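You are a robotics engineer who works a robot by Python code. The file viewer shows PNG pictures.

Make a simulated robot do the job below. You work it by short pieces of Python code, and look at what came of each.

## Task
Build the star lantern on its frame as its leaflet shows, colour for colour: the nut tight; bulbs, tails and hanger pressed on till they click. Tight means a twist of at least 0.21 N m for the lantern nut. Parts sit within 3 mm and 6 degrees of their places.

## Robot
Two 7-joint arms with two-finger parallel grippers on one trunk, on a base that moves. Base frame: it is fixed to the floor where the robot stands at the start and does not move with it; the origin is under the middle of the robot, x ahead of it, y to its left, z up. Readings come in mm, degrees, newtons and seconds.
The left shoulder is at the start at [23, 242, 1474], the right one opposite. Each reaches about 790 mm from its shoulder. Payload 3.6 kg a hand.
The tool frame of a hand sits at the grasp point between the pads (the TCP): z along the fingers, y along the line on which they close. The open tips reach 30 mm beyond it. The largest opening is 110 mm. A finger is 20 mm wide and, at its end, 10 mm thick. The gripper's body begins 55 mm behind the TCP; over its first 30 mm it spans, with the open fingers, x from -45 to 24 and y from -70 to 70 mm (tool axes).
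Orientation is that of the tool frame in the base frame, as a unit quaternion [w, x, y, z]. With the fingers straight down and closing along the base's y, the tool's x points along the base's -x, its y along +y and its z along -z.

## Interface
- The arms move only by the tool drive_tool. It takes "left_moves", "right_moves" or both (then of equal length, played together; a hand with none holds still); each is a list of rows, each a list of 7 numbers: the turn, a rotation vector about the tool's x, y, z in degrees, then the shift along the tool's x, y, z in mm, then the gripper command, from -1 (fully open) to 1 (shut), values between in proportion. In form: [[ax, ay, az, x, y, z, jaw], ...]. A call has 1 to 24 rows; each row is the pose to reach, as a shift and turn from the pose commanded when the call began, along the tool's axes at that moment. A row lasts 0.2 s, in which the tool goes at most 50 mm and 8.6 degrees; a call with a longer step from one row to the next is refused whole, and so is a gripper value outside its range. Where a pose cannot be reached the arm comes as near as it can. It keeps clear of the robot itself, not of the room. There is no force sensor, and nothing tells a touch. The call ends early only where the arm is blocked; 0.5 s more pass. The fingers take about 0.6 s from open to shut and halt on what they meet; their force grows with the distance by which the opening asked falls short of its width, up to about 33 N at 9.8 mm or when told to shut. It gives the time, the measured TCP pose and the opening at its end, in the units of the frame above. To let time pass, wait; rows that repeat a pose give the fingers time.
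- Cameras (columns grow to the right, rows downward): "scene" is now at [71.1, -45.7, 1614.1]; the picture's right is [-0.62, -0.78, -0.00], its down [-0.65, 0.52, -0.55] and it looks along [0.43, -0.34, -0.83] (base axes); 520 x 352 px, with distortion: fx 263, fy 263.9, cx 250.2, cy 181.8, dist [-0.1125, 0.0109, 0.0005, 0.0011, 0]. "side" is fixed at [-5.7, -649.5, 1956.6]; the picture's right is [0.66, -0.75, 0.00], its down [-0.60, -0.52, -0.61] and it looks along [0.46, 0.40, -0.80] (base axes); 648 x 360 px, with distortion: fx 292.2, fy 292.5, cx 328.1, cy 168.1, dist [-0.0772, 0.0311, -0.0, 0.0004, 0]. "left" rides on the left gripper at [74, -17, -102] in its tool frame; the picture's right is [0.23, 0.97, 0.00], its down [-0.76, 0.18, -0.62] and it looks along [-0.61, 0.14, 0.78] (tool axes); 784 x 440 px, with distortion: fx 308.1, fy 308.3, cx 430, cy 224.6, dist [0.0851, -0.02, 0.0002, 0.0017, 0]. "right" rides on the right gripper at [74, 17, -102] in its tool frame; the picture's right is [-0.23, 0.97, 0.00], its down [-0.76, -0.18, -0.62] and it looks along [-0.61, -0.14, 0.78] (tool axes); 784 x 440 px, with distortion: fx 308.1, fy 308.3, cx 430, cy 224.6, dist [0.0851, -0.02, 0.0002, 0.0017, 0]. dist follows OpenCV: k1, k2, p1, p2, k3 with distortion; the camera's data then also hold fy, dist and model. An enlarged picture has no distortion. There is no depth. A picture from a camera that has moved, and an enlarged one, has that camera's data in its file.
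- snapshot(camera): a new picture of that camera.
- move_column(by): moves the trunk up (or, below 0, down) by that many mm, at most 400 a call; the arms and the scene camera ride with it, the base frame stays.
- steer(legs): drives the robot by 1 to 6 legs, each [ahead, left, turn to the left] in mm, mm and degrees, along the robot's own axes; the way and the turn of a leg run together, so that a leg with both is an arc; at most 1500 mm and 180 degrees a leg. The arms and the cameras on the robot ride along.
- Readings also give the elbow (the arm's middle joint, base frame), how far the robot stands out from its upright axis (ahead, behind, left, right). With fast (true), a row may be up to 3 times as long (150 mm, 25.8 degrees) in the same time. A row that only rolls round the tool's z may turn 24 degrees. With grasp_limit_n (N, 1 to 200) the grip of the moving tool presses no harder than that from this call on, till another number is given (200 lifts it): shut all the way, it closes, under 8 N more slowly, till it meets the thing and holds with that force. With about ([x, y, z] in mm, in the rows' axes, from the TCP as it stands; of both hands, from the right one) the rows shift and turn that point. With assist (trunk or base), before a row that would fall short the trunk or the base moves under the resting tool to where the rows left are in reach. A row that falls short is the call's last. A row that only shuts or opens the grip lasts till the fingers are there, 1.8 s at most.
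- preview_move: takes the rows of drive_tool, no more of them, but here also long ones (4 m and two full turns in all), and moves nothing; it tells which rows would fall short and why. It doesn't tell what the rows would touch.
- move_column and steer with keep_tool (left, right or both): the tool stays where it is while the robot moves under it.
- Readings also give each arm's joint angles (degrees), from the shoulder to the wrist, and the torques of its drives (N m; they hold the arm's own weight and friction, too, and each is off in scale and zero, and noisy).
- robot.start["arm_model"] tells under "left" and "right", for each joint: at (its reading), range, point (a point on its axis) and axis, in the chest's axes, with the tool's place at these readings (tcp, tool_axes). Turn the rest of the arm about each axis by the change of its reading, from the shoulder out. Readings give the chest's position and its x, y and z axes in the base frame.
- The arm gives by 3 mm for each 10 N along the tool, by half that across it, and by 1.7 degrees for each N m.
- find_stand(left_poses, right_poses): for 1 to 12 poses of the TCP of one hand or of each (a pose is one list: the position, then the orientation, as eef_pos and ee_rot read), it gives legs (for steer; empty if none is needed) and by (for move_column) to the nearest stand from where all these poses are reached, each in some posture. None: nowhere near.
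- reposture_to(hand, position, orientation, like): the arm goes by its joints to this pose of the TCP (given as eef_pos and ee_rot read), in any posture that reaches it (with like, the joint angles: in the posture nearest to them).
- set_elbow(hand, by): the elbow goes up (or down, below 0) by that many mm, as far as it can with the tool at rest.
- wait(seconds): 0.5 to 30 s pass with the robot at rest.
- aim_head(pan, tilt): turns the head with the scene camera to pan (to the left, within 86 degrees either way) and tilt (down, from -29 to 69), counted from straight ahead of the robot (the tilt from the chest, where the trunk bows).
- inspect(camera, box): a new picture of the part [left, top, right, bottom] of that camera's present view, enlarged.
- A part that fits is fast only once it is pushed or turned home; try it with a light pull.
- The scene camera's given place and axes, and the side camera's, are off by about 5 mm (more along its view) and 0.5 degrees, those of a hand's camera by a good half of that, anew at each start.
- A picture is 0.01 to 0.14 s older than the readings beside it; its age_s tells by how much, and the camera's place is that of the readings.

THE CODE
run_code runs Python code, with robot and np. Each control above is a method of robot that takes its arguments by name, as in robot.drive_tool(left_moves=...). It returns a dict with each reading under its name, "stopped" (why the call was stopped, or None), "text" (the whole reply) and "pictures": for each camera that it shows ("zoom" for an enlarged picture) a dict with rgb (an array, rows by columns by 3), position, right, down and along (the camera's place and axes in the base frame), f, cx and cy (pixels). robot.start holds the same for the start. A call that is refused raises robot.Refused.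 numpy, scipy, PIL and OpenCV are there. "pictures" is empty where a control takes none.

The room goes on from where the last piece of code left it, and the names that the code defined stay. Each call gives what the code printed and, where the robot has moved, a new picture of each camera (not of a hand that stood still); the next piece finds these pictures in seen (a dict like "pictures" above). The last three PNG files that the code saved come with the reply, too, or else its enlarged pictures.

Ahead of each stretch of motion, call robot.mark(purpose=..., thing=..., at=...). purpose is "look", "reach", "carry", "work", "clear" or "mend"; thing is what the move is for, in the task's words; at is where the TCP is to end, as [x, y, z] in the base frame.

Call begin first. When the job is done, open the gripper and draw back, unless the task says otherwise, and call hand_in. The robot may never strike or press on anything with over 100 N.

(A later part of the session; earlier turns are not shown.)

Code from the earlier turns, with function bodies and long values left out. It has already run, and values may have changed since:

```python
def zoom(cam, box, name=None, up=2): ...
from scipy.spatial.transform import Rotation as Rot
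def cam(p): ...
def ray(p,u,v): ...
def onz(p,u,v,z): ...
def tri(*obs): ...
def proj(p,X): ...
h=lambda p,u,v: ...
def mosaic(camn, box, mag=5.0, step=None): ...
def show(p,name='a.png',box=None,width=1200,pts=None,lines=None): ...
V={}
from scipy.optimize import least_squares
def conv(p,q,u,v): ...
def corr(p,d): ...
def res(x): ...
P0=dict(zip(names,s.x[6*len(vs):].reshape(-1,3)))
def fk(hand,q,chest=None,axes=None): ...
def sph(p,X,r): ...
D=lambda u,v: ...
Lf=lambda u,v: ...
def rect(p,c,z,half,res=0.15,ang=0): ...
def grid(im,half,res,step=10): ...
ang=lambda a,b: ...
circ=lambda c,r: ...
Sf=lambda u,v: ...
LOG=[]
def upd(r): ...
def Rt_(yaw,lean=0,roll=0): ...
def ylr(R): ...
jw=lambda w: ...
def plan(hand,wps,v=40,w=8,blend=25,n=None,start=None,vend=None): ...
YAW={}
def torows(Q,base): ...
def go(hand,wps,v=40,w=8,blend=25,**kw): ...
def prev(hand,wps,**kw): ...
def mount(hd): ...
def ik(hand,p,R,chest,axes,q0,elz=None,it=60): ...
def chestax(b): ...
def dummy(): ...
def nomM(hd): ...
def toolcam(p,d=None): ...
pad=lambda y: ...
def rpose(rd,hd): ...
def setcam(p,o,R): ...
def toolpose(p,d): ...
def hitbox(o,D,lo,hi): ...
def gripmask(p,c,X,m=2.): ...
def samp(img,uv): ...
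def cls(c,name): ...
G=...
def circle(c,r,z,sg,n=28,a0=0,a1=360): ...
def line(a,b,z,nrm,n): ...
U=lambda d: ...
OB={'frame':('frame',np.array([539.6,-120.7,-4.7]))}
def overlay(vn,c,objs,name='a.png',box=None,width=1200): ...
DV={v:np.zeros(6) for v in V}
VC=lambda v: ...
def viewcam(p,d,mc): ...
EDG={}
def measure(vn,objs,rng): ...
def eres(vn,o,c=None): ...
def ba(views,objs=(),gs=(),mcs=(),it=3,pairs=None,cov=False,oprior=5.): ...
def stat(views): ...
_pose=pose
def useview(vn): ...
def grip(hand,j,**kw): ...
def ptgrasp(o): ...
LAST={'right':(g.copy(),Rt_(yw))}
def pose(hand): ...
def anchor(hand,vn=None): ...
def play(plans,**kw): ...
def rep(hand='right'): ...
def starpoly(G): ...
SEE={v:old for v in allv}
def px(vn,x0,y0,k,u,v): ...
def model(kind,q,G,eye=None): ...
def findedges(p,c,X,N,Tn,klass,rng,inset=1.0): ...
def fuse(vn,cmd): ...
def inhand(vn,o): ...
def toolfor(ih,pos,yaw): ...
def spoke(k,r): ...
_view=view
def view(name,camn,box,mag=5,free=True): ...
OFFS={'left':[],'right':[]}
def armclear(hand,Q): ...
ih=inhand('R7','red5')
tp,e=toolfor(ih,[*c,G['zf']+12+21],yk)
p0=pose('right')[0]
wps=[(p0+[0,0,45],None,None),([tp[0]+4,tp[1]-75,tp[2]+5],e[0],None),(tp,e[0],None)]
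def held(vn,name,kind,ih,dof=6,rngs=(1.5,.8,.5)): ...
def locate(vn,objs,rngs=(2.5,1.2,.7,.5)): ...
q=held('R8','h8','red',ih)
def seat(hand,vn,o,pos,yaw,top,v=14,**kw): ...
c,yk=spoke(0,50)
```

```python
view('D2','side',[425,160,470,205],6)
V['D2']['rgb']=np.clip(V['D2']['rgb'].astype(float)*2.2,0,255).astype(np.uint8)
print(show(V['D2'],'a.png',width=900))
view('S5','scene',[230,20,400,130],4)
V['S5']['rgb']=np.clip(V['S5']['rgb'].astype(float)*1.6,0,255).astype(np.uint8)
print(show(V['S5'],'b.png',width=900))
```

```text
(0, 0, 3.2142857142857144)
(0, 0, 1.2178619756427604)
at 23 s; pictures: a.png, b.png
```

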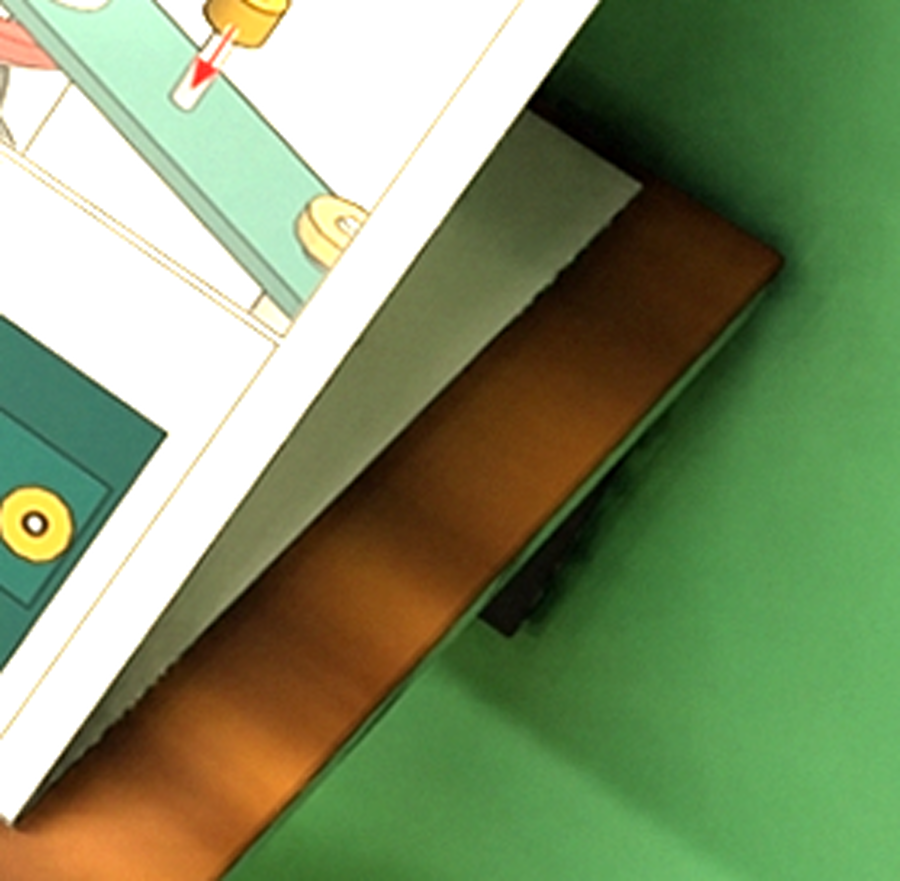

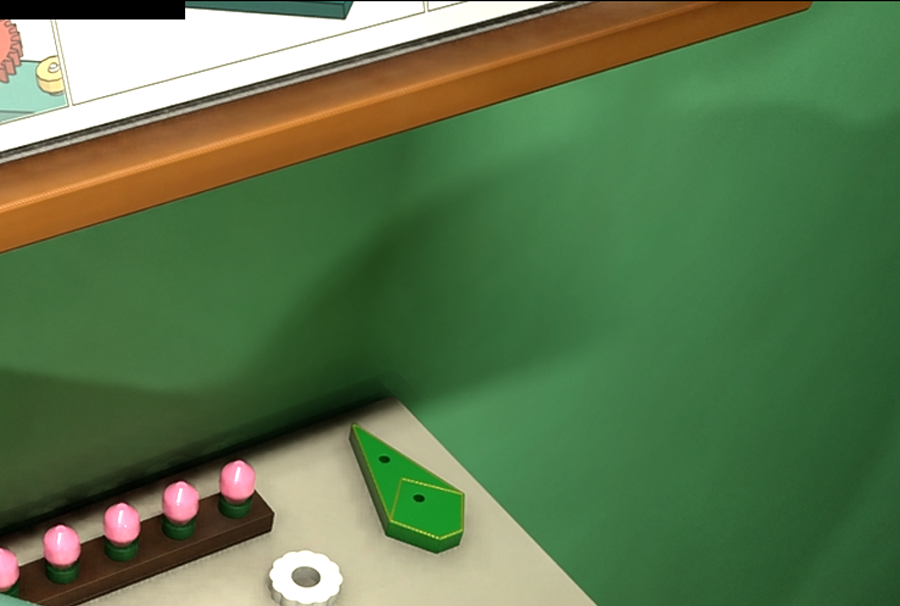

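```python
uu=np.r_[U(-4.72),0];vv=np.r_[U(85.28),0]
uv=lambda X:np.array([X@uu,X@vv,X[2]])
k=3.2142857
B=onz(*px('D2',0,0,k,781,259),1150);print('shelf back corner',uv(B),'front',uv(np.array([535.9,-604.8,1150])))
o,d=ray(*px('D2',0,0,k,511,636))
for u in(B@uu,B@uu-10,B@uu-20): print(uv(o+d*(u-o@uu)/(d@uu)))
o,d=ray(*px('D2',0,0,k,620,470))
for u in(B@uu,B@uu-10): print(uv(o+d*(u-o@uu)/(d@uu)))
gq,gy=ptgrasp('grn');print(gq,uv(gq))
o,d=ray(*px('S5',0,0,1.21786,400,130));print('scene sees wall up to',uv(o+d*(B@uu-o@uu)/(d@uu)))
for n in('bulb1','bulb5'):print(uv(P0[n]))
```

```text
shelf back corner [ 796.08 -558.97 1150.  ] front [ 583.85 -558.65 1150.  ]
[ 796.08 -554.64 1019.75]
[ 786.08 -555.93 1032.32]
[ 776.08 -557.22 1044.88]
[ 796.08 -555.19 1078.78]
[ 786.08 -556.48 1090.56]
[ 663.8  -592.64  832.64] [ 710.31 -536.01  832.64]
scene sees wall up to [ 796.08 -550.3   988.16]
[ 728.68 -265.53  852.96]
[ 728.77 -423.93  854.  ]
at 23 s; pictures: none, as the robot has not moved
```

```python
OB['redF']=('red',np.r_[OB['h9'][1][:3],G['zf']+12])
def ptgrasp(o,lean=0,rev=False):
    q=OB[o][1];L=np.radians(lean);zt=G['zp']-12
    z=zt+(2.8 if lean==0 else 2.5)+30*np.cos(L)+10*np.sin(L)
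    ztool=(z-G['zp']-10*np.sin(L))/np.cos(L);sg=9-(ztool*np.sin(L)-10*np.cos(L))
    return np.r_[q[:2]+sg*U(q[2]),z],(q[2]+(180 if rev else 0),lean)
g,e=ptgrasp('grn',20);print(g,e)
robot.mark(purpose="clear", thing="red star point", at=(pose('right')[0]+[0,0,24]).tolist())
grip('right',jw(54))
p0=pose('right')[0]
wps=[(p0+[0,0,27],None,None),([625,-480,874],e,jw(56)),(g+[0,0,22],e,jw(56))]
print(prev('right',wps),armclear('right',plan('right',wps)))
```

```text
[ 656.43 -591.89  833.75] (np.float64(-5.863675444641903), 20)
every row is in reach 16.9
at 24 s; pictures: scene, right, side
```

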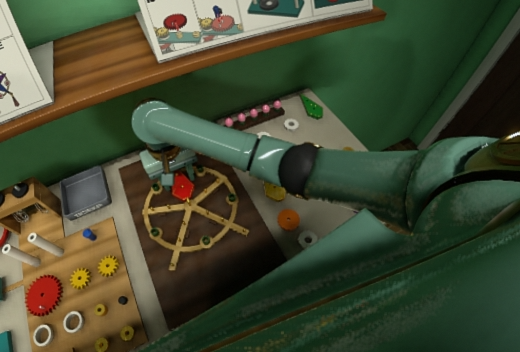

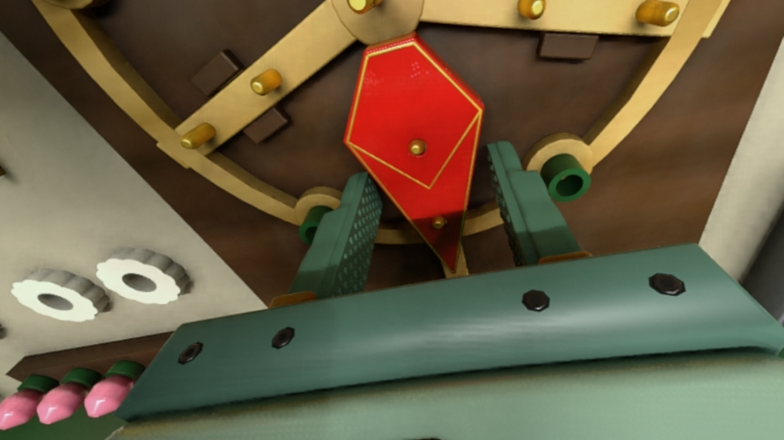

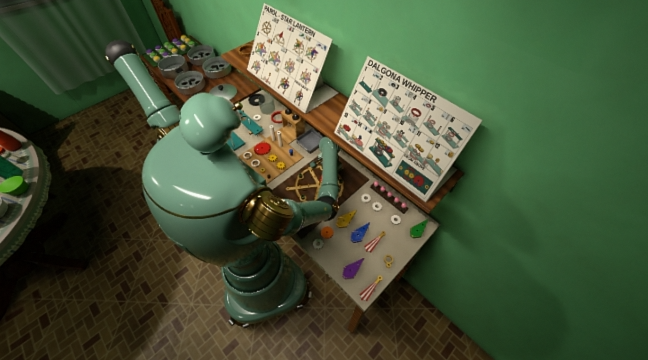

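```python
robot.mark(purpose="reach", thing="green star point", at=g.tolist())
wps=[(p0+[0,0,30],None,None),([625,-480,874],e,jw(56)),(g+[0,0,22],e,jw(56))]
go('right',wps,v=40,blend=12);rep()
view('R10','right',[230,0,784,300],3)
OB['grn2']=('grn',OB['grn'][1].copy())
locate('R10',['grn','ros3'])
overlay('R10',VC('R10'),['grn','ros3'],'a.png',width=1000)
```

```text
right t 27.5 pos [ 658.4 -591.5  855.5] ylr [-5.57 19.95 -0.07] dev [ 1.97  0.39 -0.25] w 54.9 q [39.4, 44.0, -17.7, 55.0, 71.2, -79.5, 15.0] tq [12.99, 10.01, 4.73, 3.85, 0.02, 0.34, 0.01] elb [319.1, -502.8, 1070.0] chest z 1248.1
R10 [ 1.68  0.52 -0.26  0.05  0.05 -0.02] {'grn': (158, 0.02)}
at 27 s; pictures: scene, right, side, a.png
```

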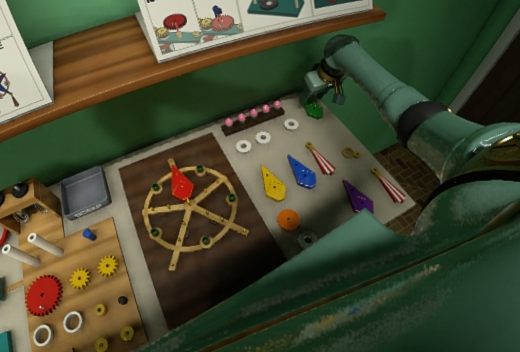

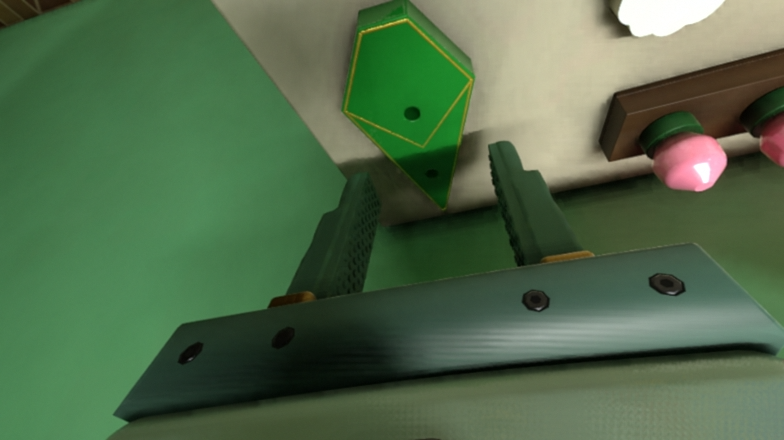

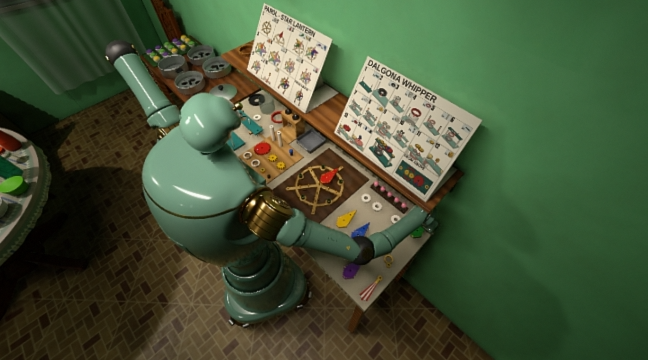

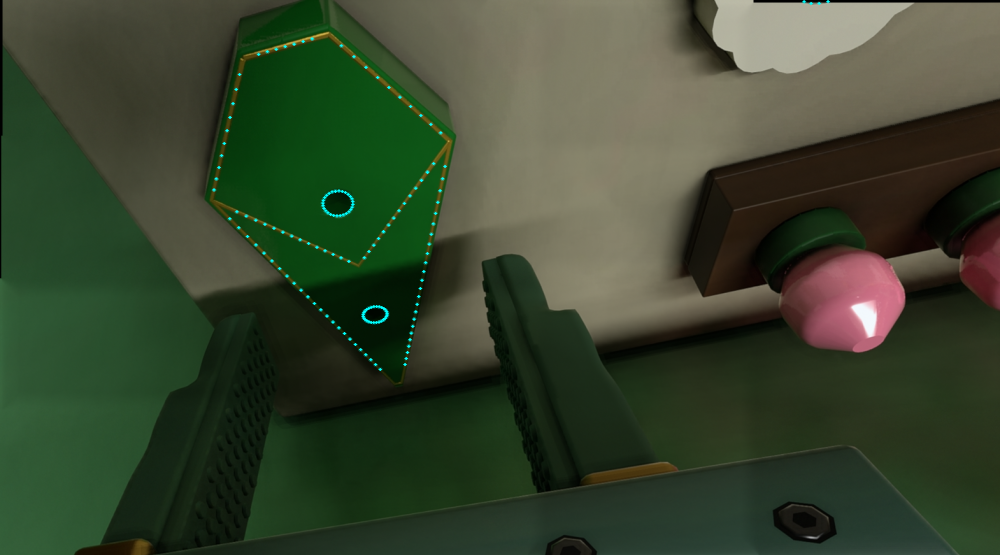

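```python
anchor('right','R10')
go('right',[(g,e,jw(56))],v=25);rep()
grip('right',1,grasp_limit_n=20);rep()
view('R11','right',[300,0,560,290],4)
DV['R11'][:]=0;OB['grn2'][1][:]=OB['grn'][1]
for rng in(2.5,1.2,.6): measure('R11',['grn2'],rng);ba([],['grn2'],pairs=[('R11','grn2')])
ih=inhand('R11','grn2');q=held('R11','h11','grn',ih);print(q,OB['grn'][1]);ih=inhand('R11','h11');print(ih[0]);stat(['R11'])
overlay('R11',VC('R11'),['h11'],'a.png',width=600)
c,yk=spoke(2,50);tp,e2=toolfor(ih,[*c,G['zf']+12+21],yk);print(tp,e2)
```

```text
right t 28.4 pos [ 655.  -591.8  833.5] ylr [-6.25 19.73 -0.19] dev [-1.43  0.09 -0.25] w 54.9 q [39.1, 42.6, -18.1, 51.4, 69.4, -75.5, 12.4] tq [12.8, 8.83, 4.68, 3.68, -0.02, 0.32, 0.02] elb [321.7, -496.1, 1063.2] chest z 1248.1
right t 29.1 pos [ 655.5 -593.9  833.7] ylr [-6.25 19.73 -0.19] dev [-0.93 -2.01 -0.05] w 41.9 q [39.3, 42.5, -18.1, 51.2, 69.4, -75.6, 12.2] tq [13.81, 9.49, 4.77, 3.51, 0.11, 0.35, -0.03] elb [321.7, -496.1, 1063.2] chest z 1248.1
[ 642.12 -590.4    -5.81  811.53    0.01   -0.25] [ 644.9  -590.7    -5.86]
[20.8   0.71 16.12]
R11 [0. 0. 0. 0. 0. 0.] {'grn2': (156, 0.04), 'h11': (157, 0.02)}
[492.89 -77.27 870.68] [138.75  19.74   0.08]
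at 29 s; pictures: scene, right, side, a.png
```

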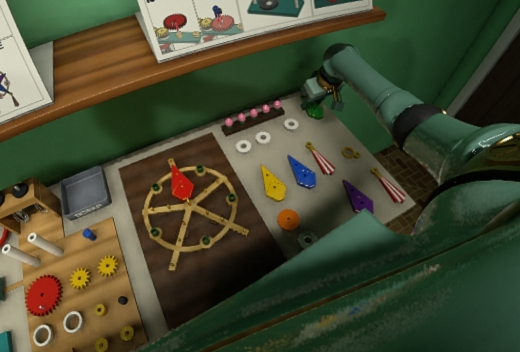

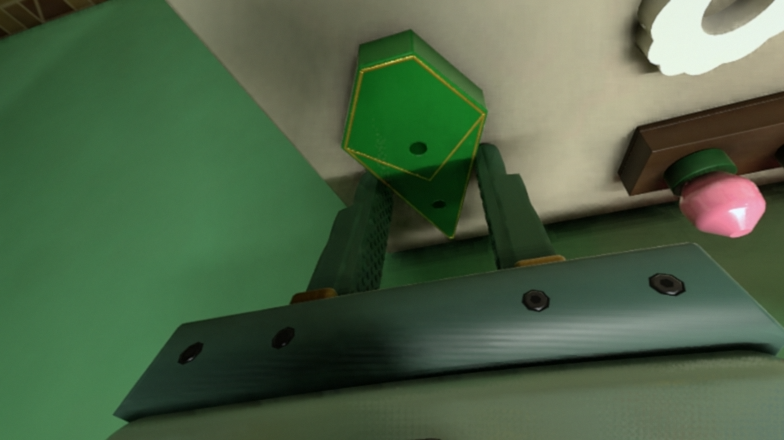

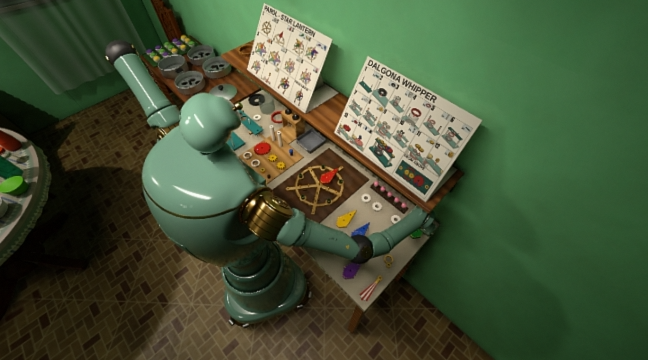

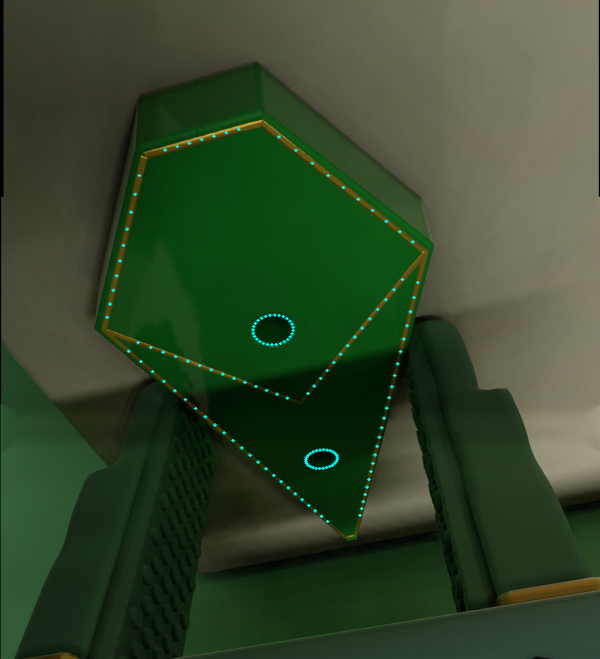

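```python
p0=pose('right')[0]
wps=[(p0+[-8,0,28],None,None),([540,-500,885],(20,20),None),([470,-250,897],(105,20),None),(tp+[0,0,24],e2[:2],None),(tp,e2[:2],None)]
Q=plan('right',wps,v=40,blend=30);print(len(Q),prev('right',wps),armclear('right',Q))
robot.mark(purpose="carry", thing="green star point", at=tp.tolist())
play({'right':Q});rep()
view('R12','right',[150,0,784,300],3.5)
locate('R12',['frame','redF'])
q=held('R12','h12','grn',ih);print(q,spoke(2,50),inhand('R12','h12')[0])
overlay('R12',VC('R12'),['frame','h12','redF'],'a.png',width=1200)
```

```text
22 every row is in reach 19.9
right t 34.1 pos [492.8 -76.2 870. ] ylr [138.47  19.9    0.16] dev [-0.09  1.07 -0.68] w 35.2 q [42.2, 14.1, -54.8, 92.4, 101.2, -123.7, -36.3] tq [13.84, -0.52, 6.14, 3.6, -0.6, -0.01, -0.19] elb [365.1, -343.2, 1007.6] chest z 1248.9
R12 [ 0.74  1.09  0.15  0.03 -0.04 -0.03] {'frame': (217, 0.09)}
Traceback (most recent call last):
  File "code42", line 8, in <module>
    q=held('R12','h12','grn',ih);print(q,spoke(2,50),inhand('R12','h12')[0])
  File "code35", line 5, in held
    measure(vn,[name],rng);ba([],[name],pairs=[(vn,name)],oprior=1.)
                           ~~^^^^^^^^^^^^^^^^^^^^^^^^^^^^^^^^^^^^^^^
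  File "code24", line 38, in ba
    r0,_=eres(vn,o)
         ~~~~^^^^^^
  File "code24", line 19, in eres
    e,n,sc,ok,w=EDG[vn,o];c=c or VC(vn)
                ~~~^^^^^^
KeyError: ('R12', 'h12')
at 34 s; pictures: scene, right, side, 358_zoom.png, 359_zoom.png, 360_zoom.png
```

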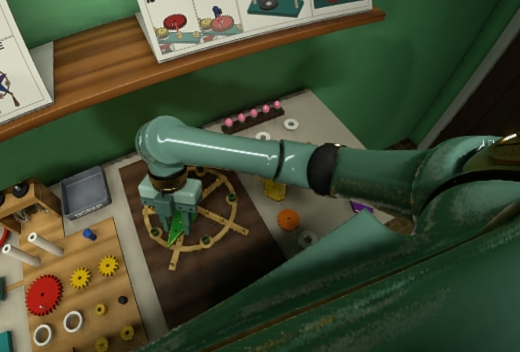

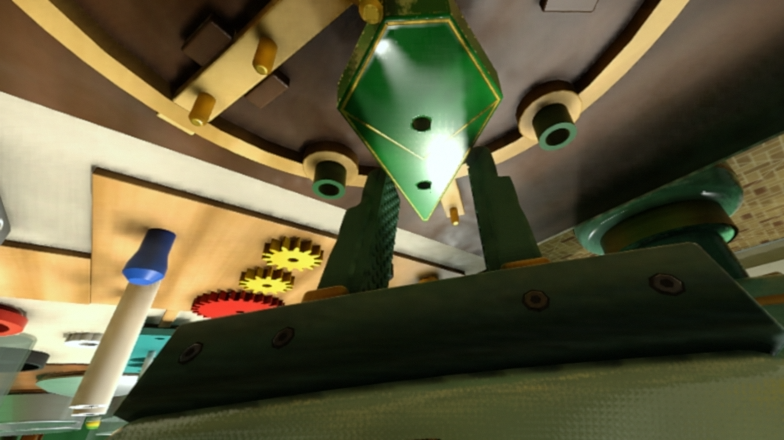

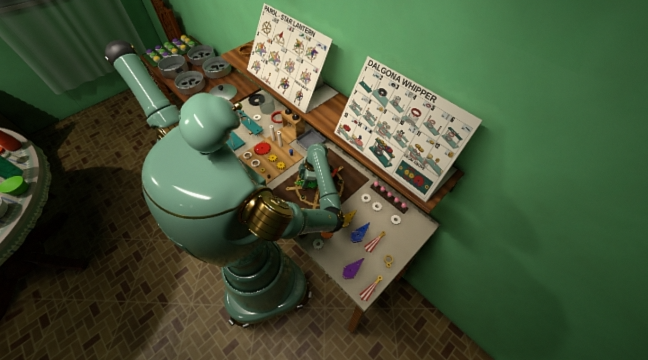

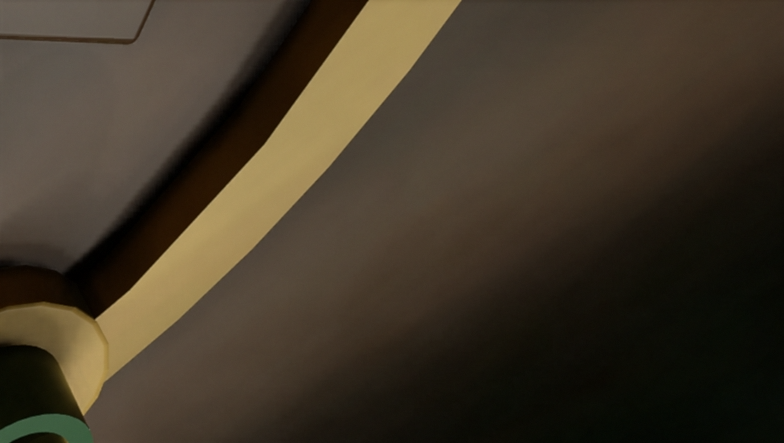

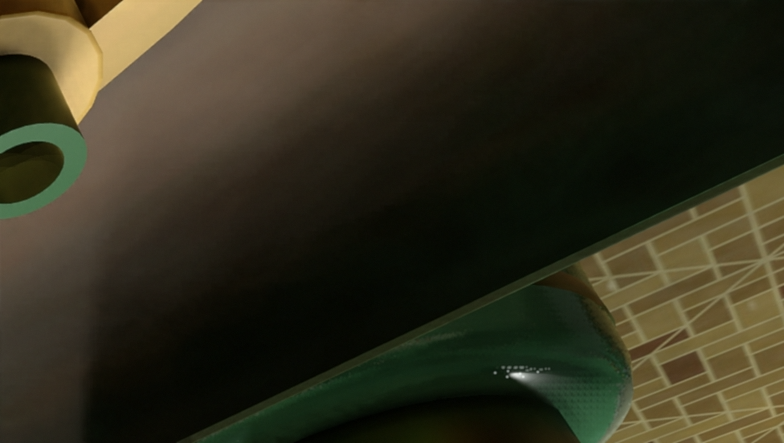

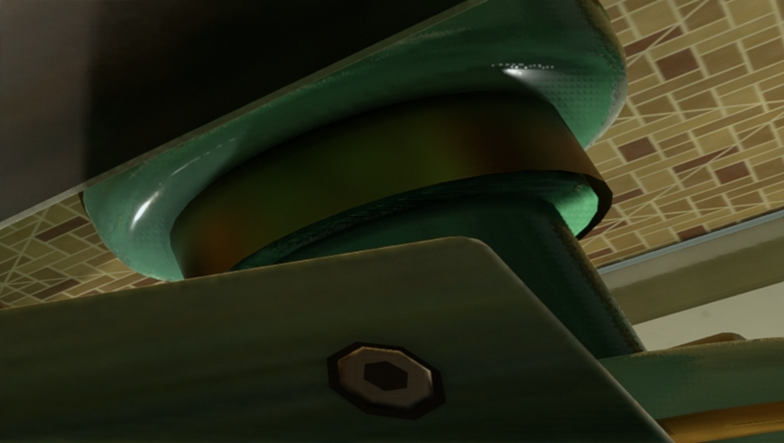

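```python
print(show(V['R12'],'a.png',[600,0,1300,850],800))
zoom('scene',[140,170,230,260],'b.png')
```

```text
(600, 0, 1.1428571428571428)
at 34 s; pictures: a.png, b.png
```

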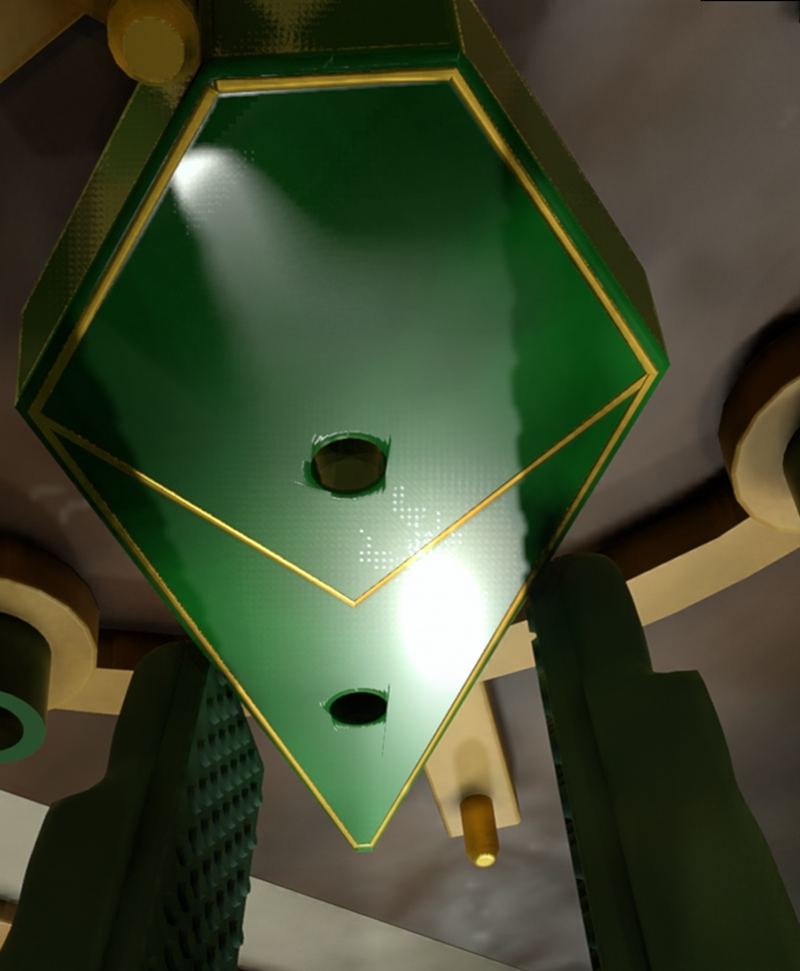

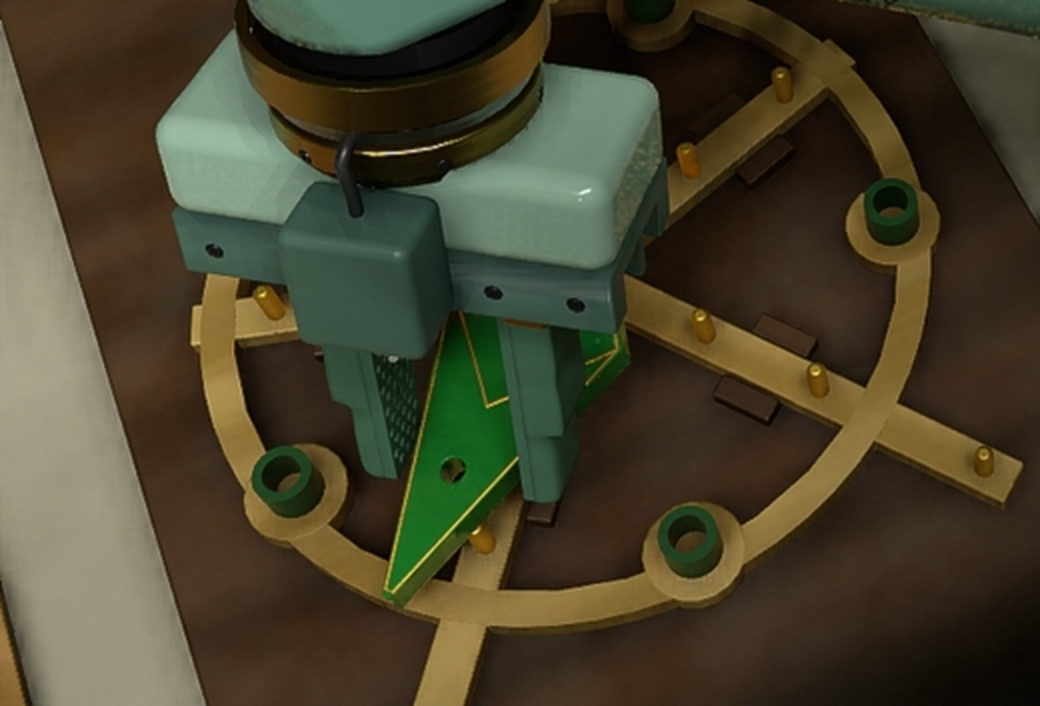

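```python
def pnp(vn,name,kind,pts,q0,x0,y0,k):
    c=VC(vn);M=np.array([p[0] for p in pts],float);uvs=np.array([[x0+(p[1][0]+.5)/k-.5,y0+(p[1][1]+.5)/k-.5] for p in pts])
    def f(q):
        R=Rot.from_euler('ZYX',[q[2],q[4],q[5]],degrees=True).as_matrix();return (proj(c,np.c_[M,0*M[:,0]]@R.T+[q[0],q[1],q[3]])-uvs).ravel()
    s_=least_squares(f,q0);OB[name]=(kind,s_.x);print('pnp',s_.x,np.abs(s_.fun).max())
    for rng in(1.,.6): measure(vn,[name],rng);ba([],[name],pairs=[(vn,name)],oprior=1.)
    return OB[name][1]
q=pnp('R12','h12','grn',[((0,0),(349,465)),((40,0),(358,708)),((20,0),(354,603)),((-8.7,-27),(35,413)),((-8.7,27),(653,374)),((-35.4,-8.1),(216,89)),((-35.4,8.1),(454,76)),((76,0),(363,846))],[510,-90,135,848,0,0],600,0,1.142857)
print(q,spoke(2,50),inhand('R12','h12')[0]);stat(['R12'])
R=Rot.from_euler('ZYX',[q[2],q[4],q[5]],degrees=True).as_matrix()
print('stud in part frame',R.T@(np.r_[OB['frame'][1][:2],851]-[q[0],q[1],q[3]]))
overlay('R12',VC('R12'),['frame','h12'],'a.png',width=1200)
```

```text
pnp [508.53 -95.52 126.1  847.1    4.96  -0.3 ] 1.6364225163239325
[508.76 -95.73 126.26 847.32   4.97  -0.3 ] (array([503.03, -87.14]), np.float64(139.28123825490258)) [31.02  4.83 13.53]
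R12 [ 0.74  1.09  0.15  0.03 -0.04 -0.03] {'frame': (217, 0.09), 'h12': (102, 0.02)}
stud in part frame [-38.57 -11.73   0.27]
at 34 s; pictures: a.png
```

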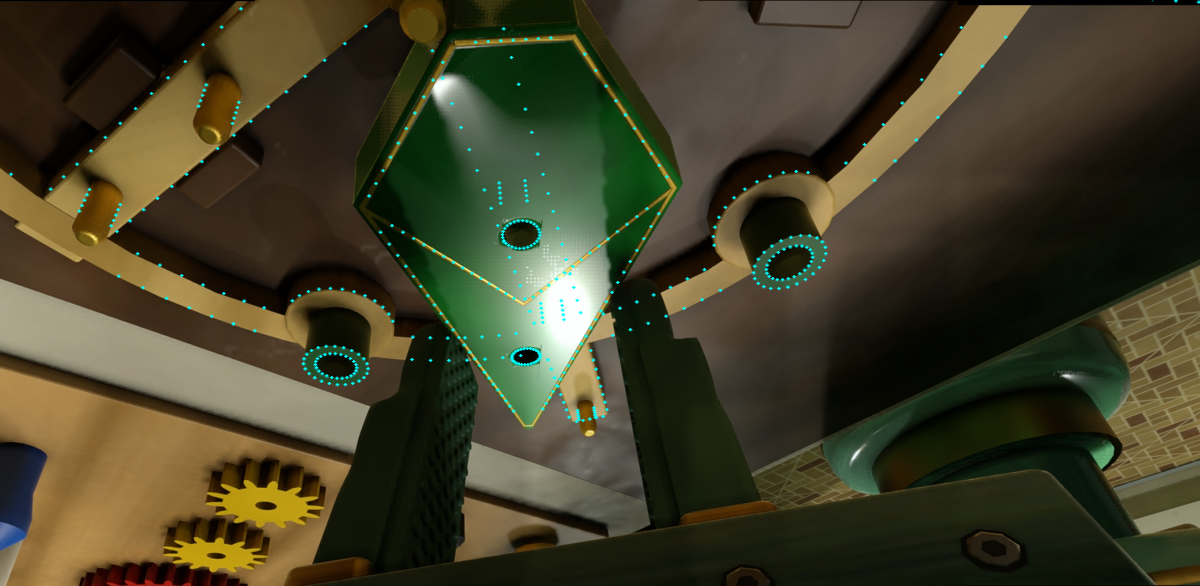

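```python
anchor('right','R12');ih=inhand('R12','h12')
c,yk=spoke(2,50);tp,e2=toolfor(ih,[*c,G['zf']+12+16],yk);print(tp,e2)
def corners(p,e,w):
    R=Rt_(*e);return np.array([p+R@[x,sg*(w/2+t),30] for x in(-10,10) for sg in(1,-1) for t in(0,10)])
print(corners(tp-[0,0,16],e2,45))
p0,R0=pose('right');e0=ylr(R0)
wps=[(p0+np.r_[4*U(139),0],e0,None),(tp,e2,None)]
print(prev('right',wps),armclear('right',plan('right',wps)))
robot.mark(purpose="mend", thing="green star point", at=tp.tolist())
go('right',wps,v=15,w=4,blend=3);rep()
view('R13','right',[150,0,650,260],3.5)
locate('R13',['frame'])
q=held('R13','h13','grn',ih,rngs=(2.5,1.5,.8,.5));print(q,spoke(2,50),inhand('R13','h13')[0]);stat(['R13'])
overlay('R13',VC('R13'),['frame','h13'],'a.png',width=1100)
```

```text
[485.45 -72.41 868.83] [151.78  24.8   -0.73]
[[455.8  -81.6  829.54]
 [451.03 -90.39 829.42]
 [477.29 -42.07 830.05]
 [482.06 -33.28 830.17]
 [471.8  -90.19 821.15]
 [467.03 -98.97 821.03]
 [493.29 -50.65 821.67]
 [498.06 -41.87 821.78]]
every row is in reach 41.2
right t 35.8 pos [484.4 -72.3 870.1] ylr [151.75  24.51  -0.87] dev [-1.05  0.11  1.27] w 28.6 q [43.9, 12.6, -55.7, 87.9, 108.3, -127.1, -47.3] tq [13.12, -1.73, 4.54, 3.62, -0.13, 0.04, 0.04] elb [373.1, -336.2, 1014.6] chest z 1248.9
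R13 [ 1.47  0.39  0.75 -0.02 -0.11  0.01] {'frame': (175, 0.1)}
[503.95 -87.59 139.2  845.38   2.33  -1.24] (array([503.03, -87.14]), np.float64(139.28123825490258)) [30.86  5.73 12.96]
R13 [ 1.47  0.39  0.75 -0.02 -0.11  0.01] {'frame': (175, 0.1), 'h13': (13, 0.12)}
at 36 s; pictures: scene, right, side, a.png
```

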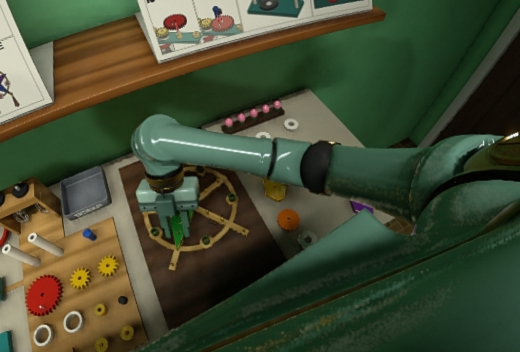

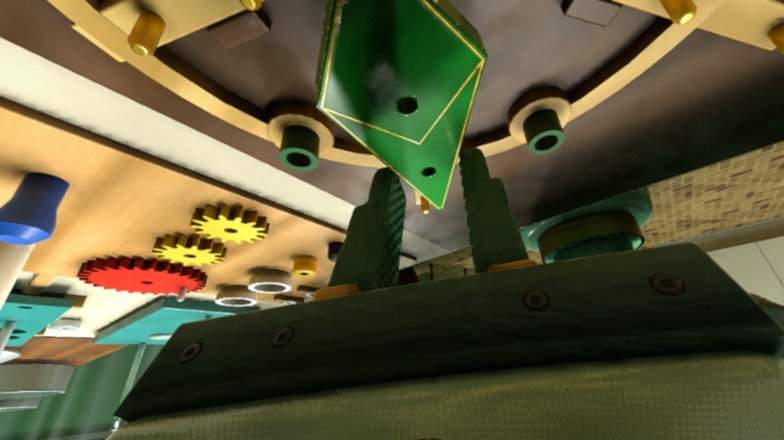

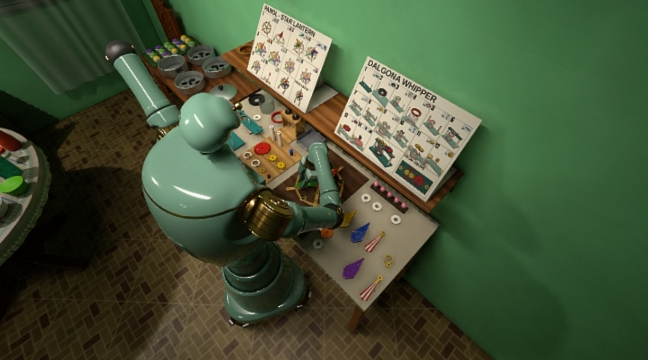

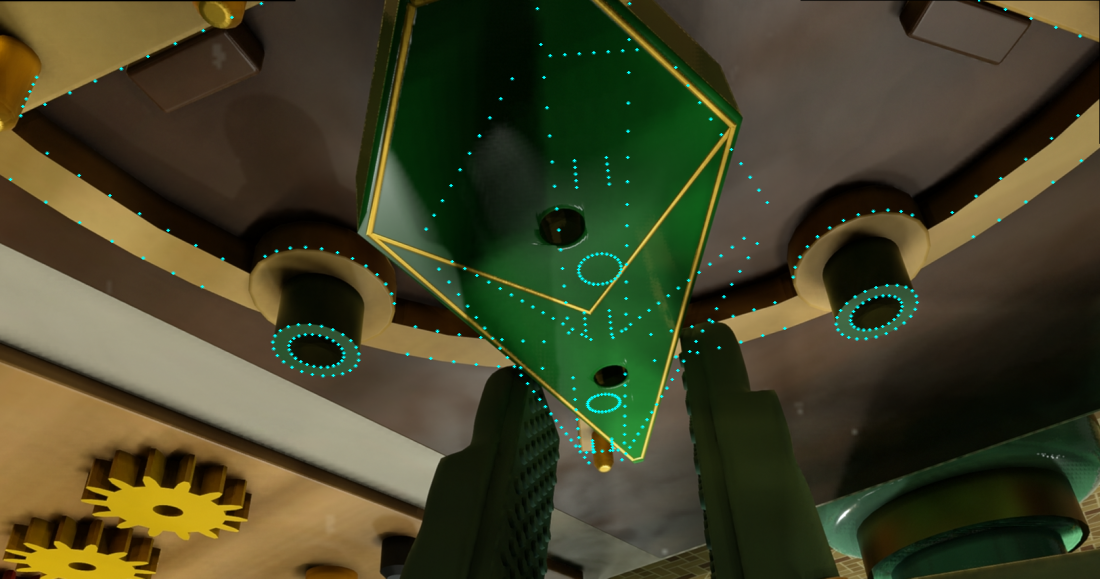

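```python
k=1100/V['R13']['rgb'].shape[1]
q=pnp('R13','h13','grn',[((0,0),(562,226)),((40,0),(611,376)),((20,0),(590,313)),((-8.7,-27),(371,234)),((-8.7,27),(734,127)),((76,0),(637,460))],[510,-90,150,848,0,0],0,0,k)
print(q,spoke(2,50),inhand('R13','h13')[0]);stat(['R13'])
R=Rot.from_euler('ZYX',[q[2],q[4],q[5]],degrees=True).as_matrix();o=np.array([q[0],q[1],q[3]])
print('stud in part frame',R.T@(np.r_[OB['frame'][1][:2],851]-o))
for r_ in(50,90): print('peg top in part frame',R.T@(np.r_[spoke(2,r_)[0],827.5]-o))
print('bottom corners',np.c_[starpoly(G),np.full(6,-12)]@R.T+o)
for nm,vn in(('h11','R11'),('h12','R12'),('h13','R13')):
    p_,R_=inhand(vn,nm);print(nm,'poly in tool',(np.c_[starpoly(G),np.zeros(6)]@R_.T+p_).round(1).tolist())
zoom('scene',[140,170,230,260],'b.png');zoom('side',[285,150,350,215],'c.png')
```

```text
pnp [512.87 -88.28 149.31 843.52   0.9   -6.13] 2.137955860188981
[513.11 -88.25 149.46 843.58   1.16  -6.04] (array([503.03, -87.14]), np.float64(139.28123825490258)) [39.24  1.95 11.21]
R13 [ 1.47  0.39  0.75 -0.02 -0.11  0.01] {'frame': (175, 0.1), 'h13': (131, 0.03)}
stud in part frame [-40.11  12.23   7.94]
peg top in part frame [  9.57   5.81 -15.36]
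peg top in part frame [ 48.93  -1.31 -15.31]
bottom corners [[ 541.51 -113.29  831.51]
 [ 550.01  -98.81  833.28]
 [ 536.34  -67.8   834.82]
 [ 447.19  -46.98  830.14]
 [ 446.39  -48.35  829.98]
 [ 507.83 -116.37  828.86]]
h11 poly in tool [[55.6, 8.8, 3.6], [55.5, -8.1, 3.7], [29.4, -27.7, 13.0], [-52.6, 0.6, 42.5], [-52.6, 2.2, 42.5], [29.9, 28.9, 12.9]]
h12 poly in tool [[62.1, 20.9, -1.0], [65.4, 4.4, -2.4], [44.9, -20.9, 7.4], [-38.0, -12.4, 45.6], [-38.3, -10.9, 45.7], [33.8, 34.5, 11.9]]
h13 poly in tool [[72.6, 11.6, -3.9], [72.4, -5.2, -5.5], [47.5, -25.9, 4.4], [-31.1, -1.5, 44.8], [-31.1, 0.1, 45.0], [48.0, 30.5, 9.8]]
at 36 s; pictures: b.png, c.png
```

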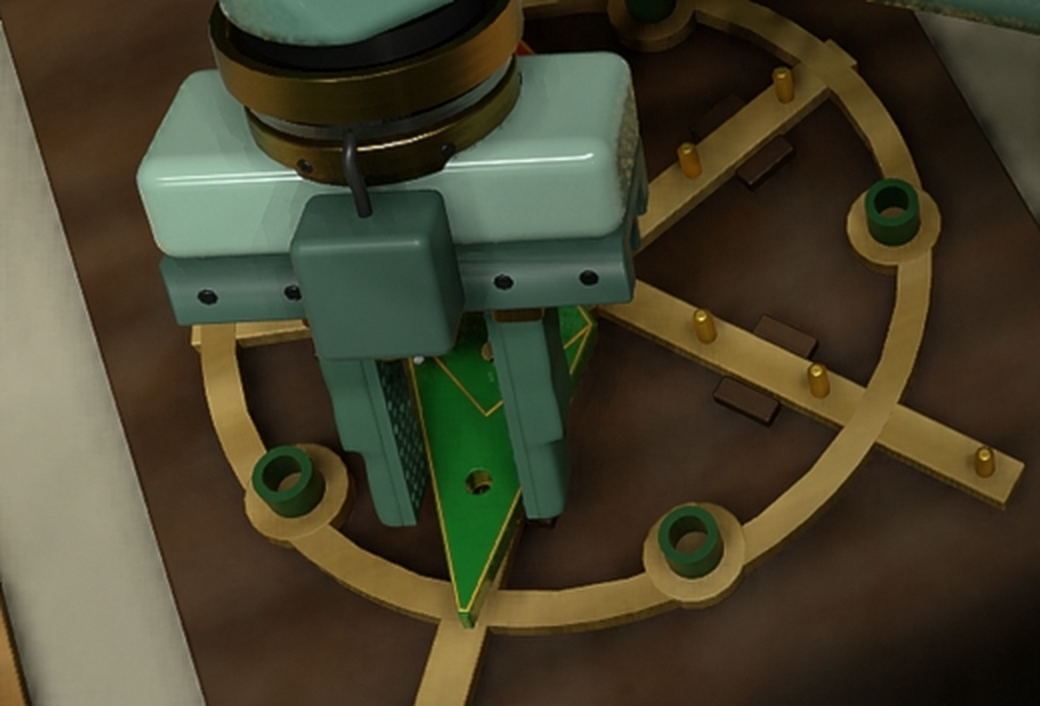

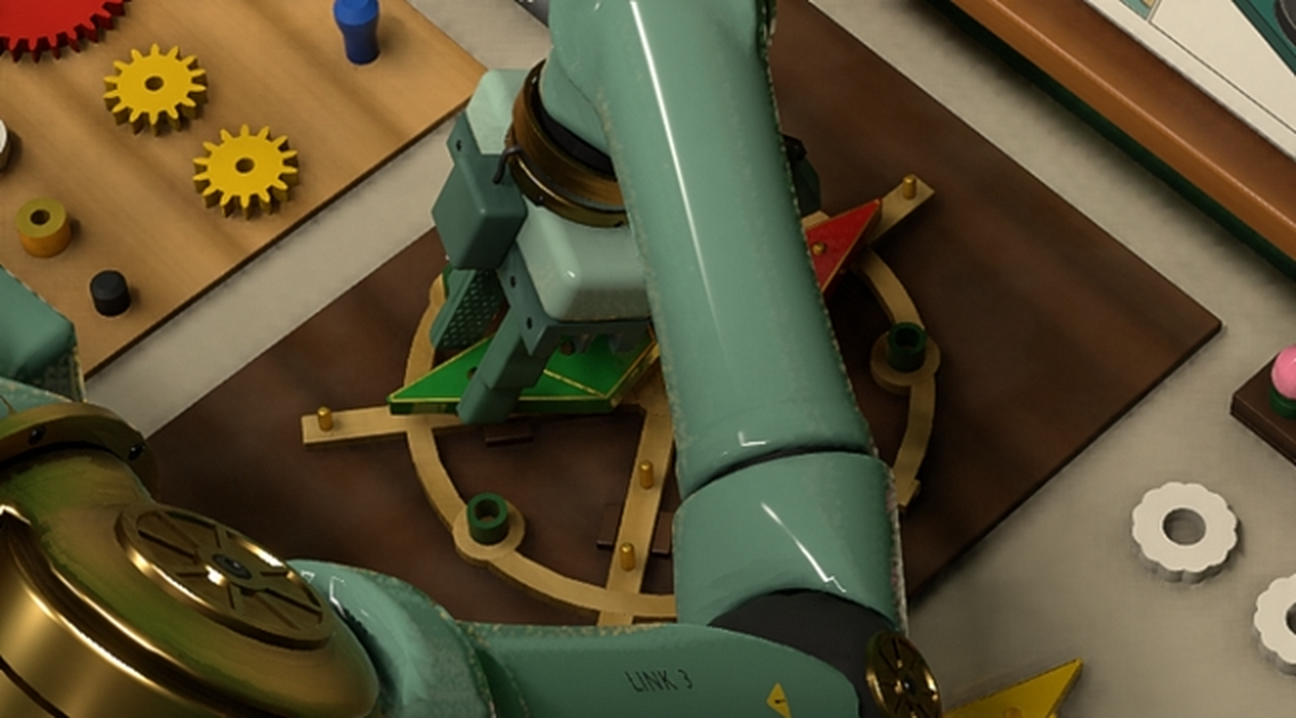

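```python
anchor('right','R13');ih=inhand('R13','h13')
c,yk=spoke(2,50);tp,e2=toolfor(ih,[*c,G['zf']+12+15],yk);print(tp,e2)
print(corners(tp-[0,0,15],e2,38)[:,2])
p0,R0=pose('right');e0=ylr(R0)
wps=[(tp,e2,None)]
print(prev('right',wps),armclear('right',plan('right',wps)))
robot.mark(purpose="mend", thing="green star point", at=tp.tolist())
go('right',wps,v=15,w=3,blend=3);rep()
view('R14','right',[150,0,650,260],3.5)
locate('R14',['frame'])
try:
    q=held('R14','h14','grn',ih,rngs=(2.5,1.5,.8,.5));print(q,spoke(2,50),inhand('R14','h14')[0]);stat(['R14'])
except KeyError: print('no fit')
overlay('R14',VC('R14'),['frame','h14'],'a.png',width=1100)
```

```text
[482.05 -64.63 869.35] [138.72  25.66   5.74]
[833.49 834.39 830.07 829.17 824.83 825.73 821.4  820.5 ]
every row is in reach 42.9
right t 37.2 pos [482.  -66.3 868.9] ylr [139.03  25.75   5.89] dev [-0.05 -1.67 -0.45] w 23.7 q [45.6, 12.1, -58.2, 86.1, 110.6, -125.6, -35.9] tq [12.15, -1.55, 4.73, 3.39, 0.06, 0.31, -0.03] elb [377.0, -334.2, 1018.6] chest z 1247.1
R14 [ 0.5   0.21  0.43 -0.16 -0.02 -0.05] {'frame': (164, 0.1)}
[503.74 -87.38 140.75 842.28   2.49  -0.73] (array([503.03, -87.14]), np.float64(139.28123825490258)) [39.49  1.73 11.62]
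R14 [ 0.5   0.21  0.43 -0.16 -0.02 -0.05] {'frame': (164, 0.1), 'h14': (22, 0.14)}
at 37 s; pictures: scene, right, side, a.png
```

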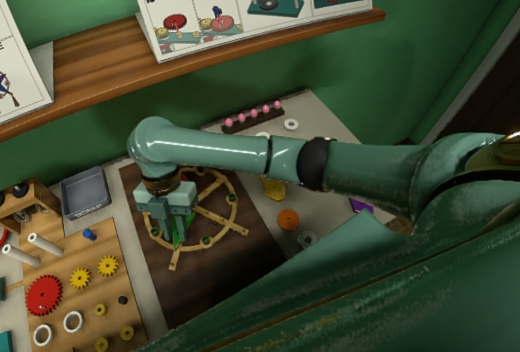

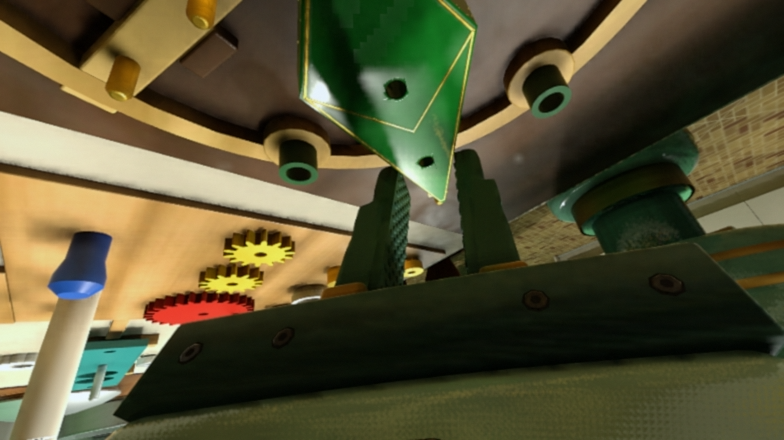

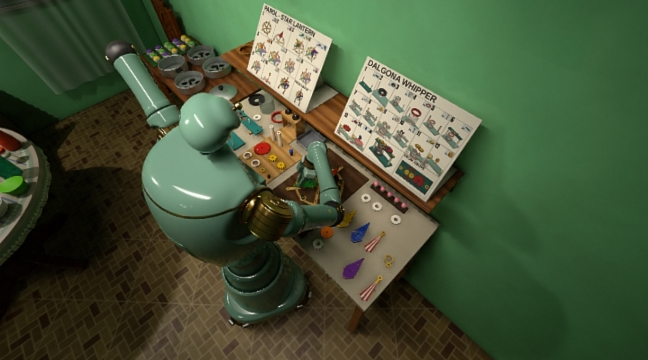

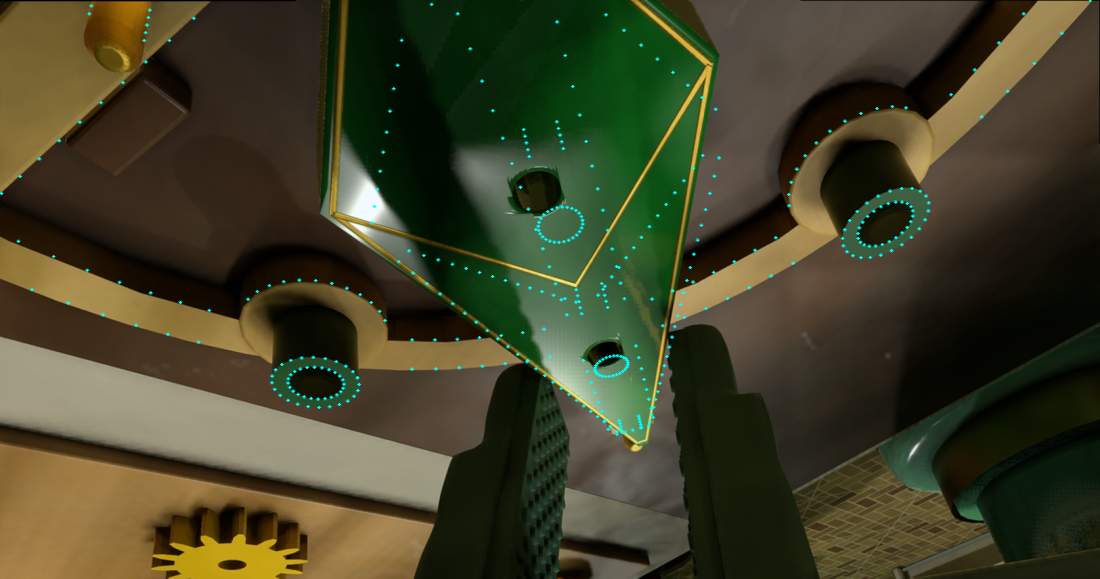

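```python
k=1100/V['R14']['rgb'].shape[1]
q=pnp('R14','h14','grn',[((0,0),(536,190)),((40,0),(604,353)),((20,0),(576,285)),((-8.7,-27),(333,214)),((-8.7,27),(711,66)),((76,0),(641,443))],[510,-90,140,843,0,0],0,0,k)
print(q,spoke(2,50),inhand('R14','h14')[0]);stat(['R14'])
R=Rot.from_euler('ZYX',[q[2],q[4],q[5]],degrees=True).as_matrix();o=np.array([q[0],q[1],q[3]])
print('stud in part frame',R.T@(np.r_[OB['frame'][1][:2],851]-o))
for r_ in(50,90): print('peg top in part frame',R.T@(np.r_[spoke(2,r_)[0],827.5]-o))
print('bottom corners',np.c_[starpoly(G),np.full(6,-12)]@R.T+o)
p_,R_=inhand('R14','h14');print('poly in tool',(np.c_[starpoly(G),np.zeros(6)]@R_.T+p_).round(1).tolist())
print([ (l['t'],l['right_grip_width']) for l in LOG[-8:]])
overlay('R14',VC('R14'),['h14'],'a.png',width=700)
```

```text
pnp [510.45 -90.94 142.52 843.01   0.04  -2.63] 3.473368821465897
[510.52 -90.88 142.75 842.88   0.07  -2.63] (array([503.03, -87.14]), np.float64(139.28123825490258)) [45.92  0.32  7.7 ]
R14 [ 0.5   0.21  0.43 -0.16 -0.02 -0.05] {'frame': (164, 0.1), 'h14': (88, 0.02)}
stud in part frame [-41.7    4.2    8.27]
peg top in part frame [  8.24   2.25 -15.28]
peg top in part frame [ 48.17  -0.17 -15.35]
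bottom corners [[ 535.15 -119.52  830.55]
 [ 545.36 -106.1   831.32]
 [ 535.5   -73.65  832.2 ]
 [ 449.26  -42.6   830.84]
 [ 448.29  -43.87  830.77]
 [ 501.25 -118.69  829.61]]
poly in tool [[79.8, 7.9, -7.5], [78.4, -8.8, -9.4], [52.1, -27.9, 0.3], [-24.3, 1.2, 41.7], [-24.1, 2.7, 41.9], [56.7, 28.2, 6.9]]
[(23.5, 43.3), (24.0, 54.0), (27.5, 54.9), (28.4, 54.9), (29.1, 41.9), (34.1, 35.2), (35.8, 28.6), (37.2, 23.7)]
at 37 s; pictures: a.png
```

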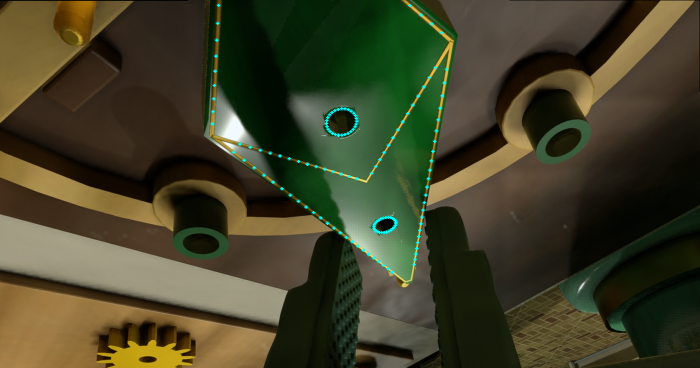

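```python
def wrench(l,hand='right'):
    t,R,pts,axs=fk(hand,l[hand+'_joint angles'],np.array(l['chest position']),l['chest axes'])
    return R.T@np.linalg.solve(axs[4:],np.array(l[hand+'_joint torques'][4:])),ylr(R)
for l in LOG[-12:]: print(l['t'],l['right_grip_width'],*wrench(l))
view('R14b','right',[280,0,520,80],5,free=False)
show(V['R14b'],'a.png',width=900)
r=robot.snapshot(camera='scene')
V['S6']=view('S6','scene',[160,180,215,240],6)
show(V['S6'],'b.png',width=800)
```

```text
16.4 63.1 [-0.04  0.1   0.04] [-4.97 -0.11  0.03]
17.9 53.1 [-0.08 -0.15  0.01] [-4.46 -0.29  0.  ]
18.9 43.3 [ 0.05 -0.03  0.04] [-4.46  0.07 -0.08]
22.2 43.3 [-0.07 -0.09  0.02] [-4.85  0.13  0.07]
23.5 43.3 [-0.25 -0.18 -0.01] [-4.82  0.07  0.03]
24.0 54.0 [0.05 0.15 0.01] [-4.8   0.05 -0.  ]
27.5 54.9 [ 0.04 -0.41  0.01] [-5.59 19.86 -0.05]
28.4 54.9 [ 0.09 -0.39  0.02] [-6.09 19.8  -0.21]
29.1 41.9 [-0.07 -0.42 -0.03] [-5.95 19.76 -0.2 ]
34.1 35.2 [ 0.84  0.49 -0.19] [138.57  20.02   0.12]
35.8 28.6 [0.15 0.13 0.04] [151.73  24.48  -0.83]
37.2 23.7 [ 0.45 -0.14 -0.03] [138.94  25.79   5.9 ]
at 37 s; pictures: a.png, b.png
```

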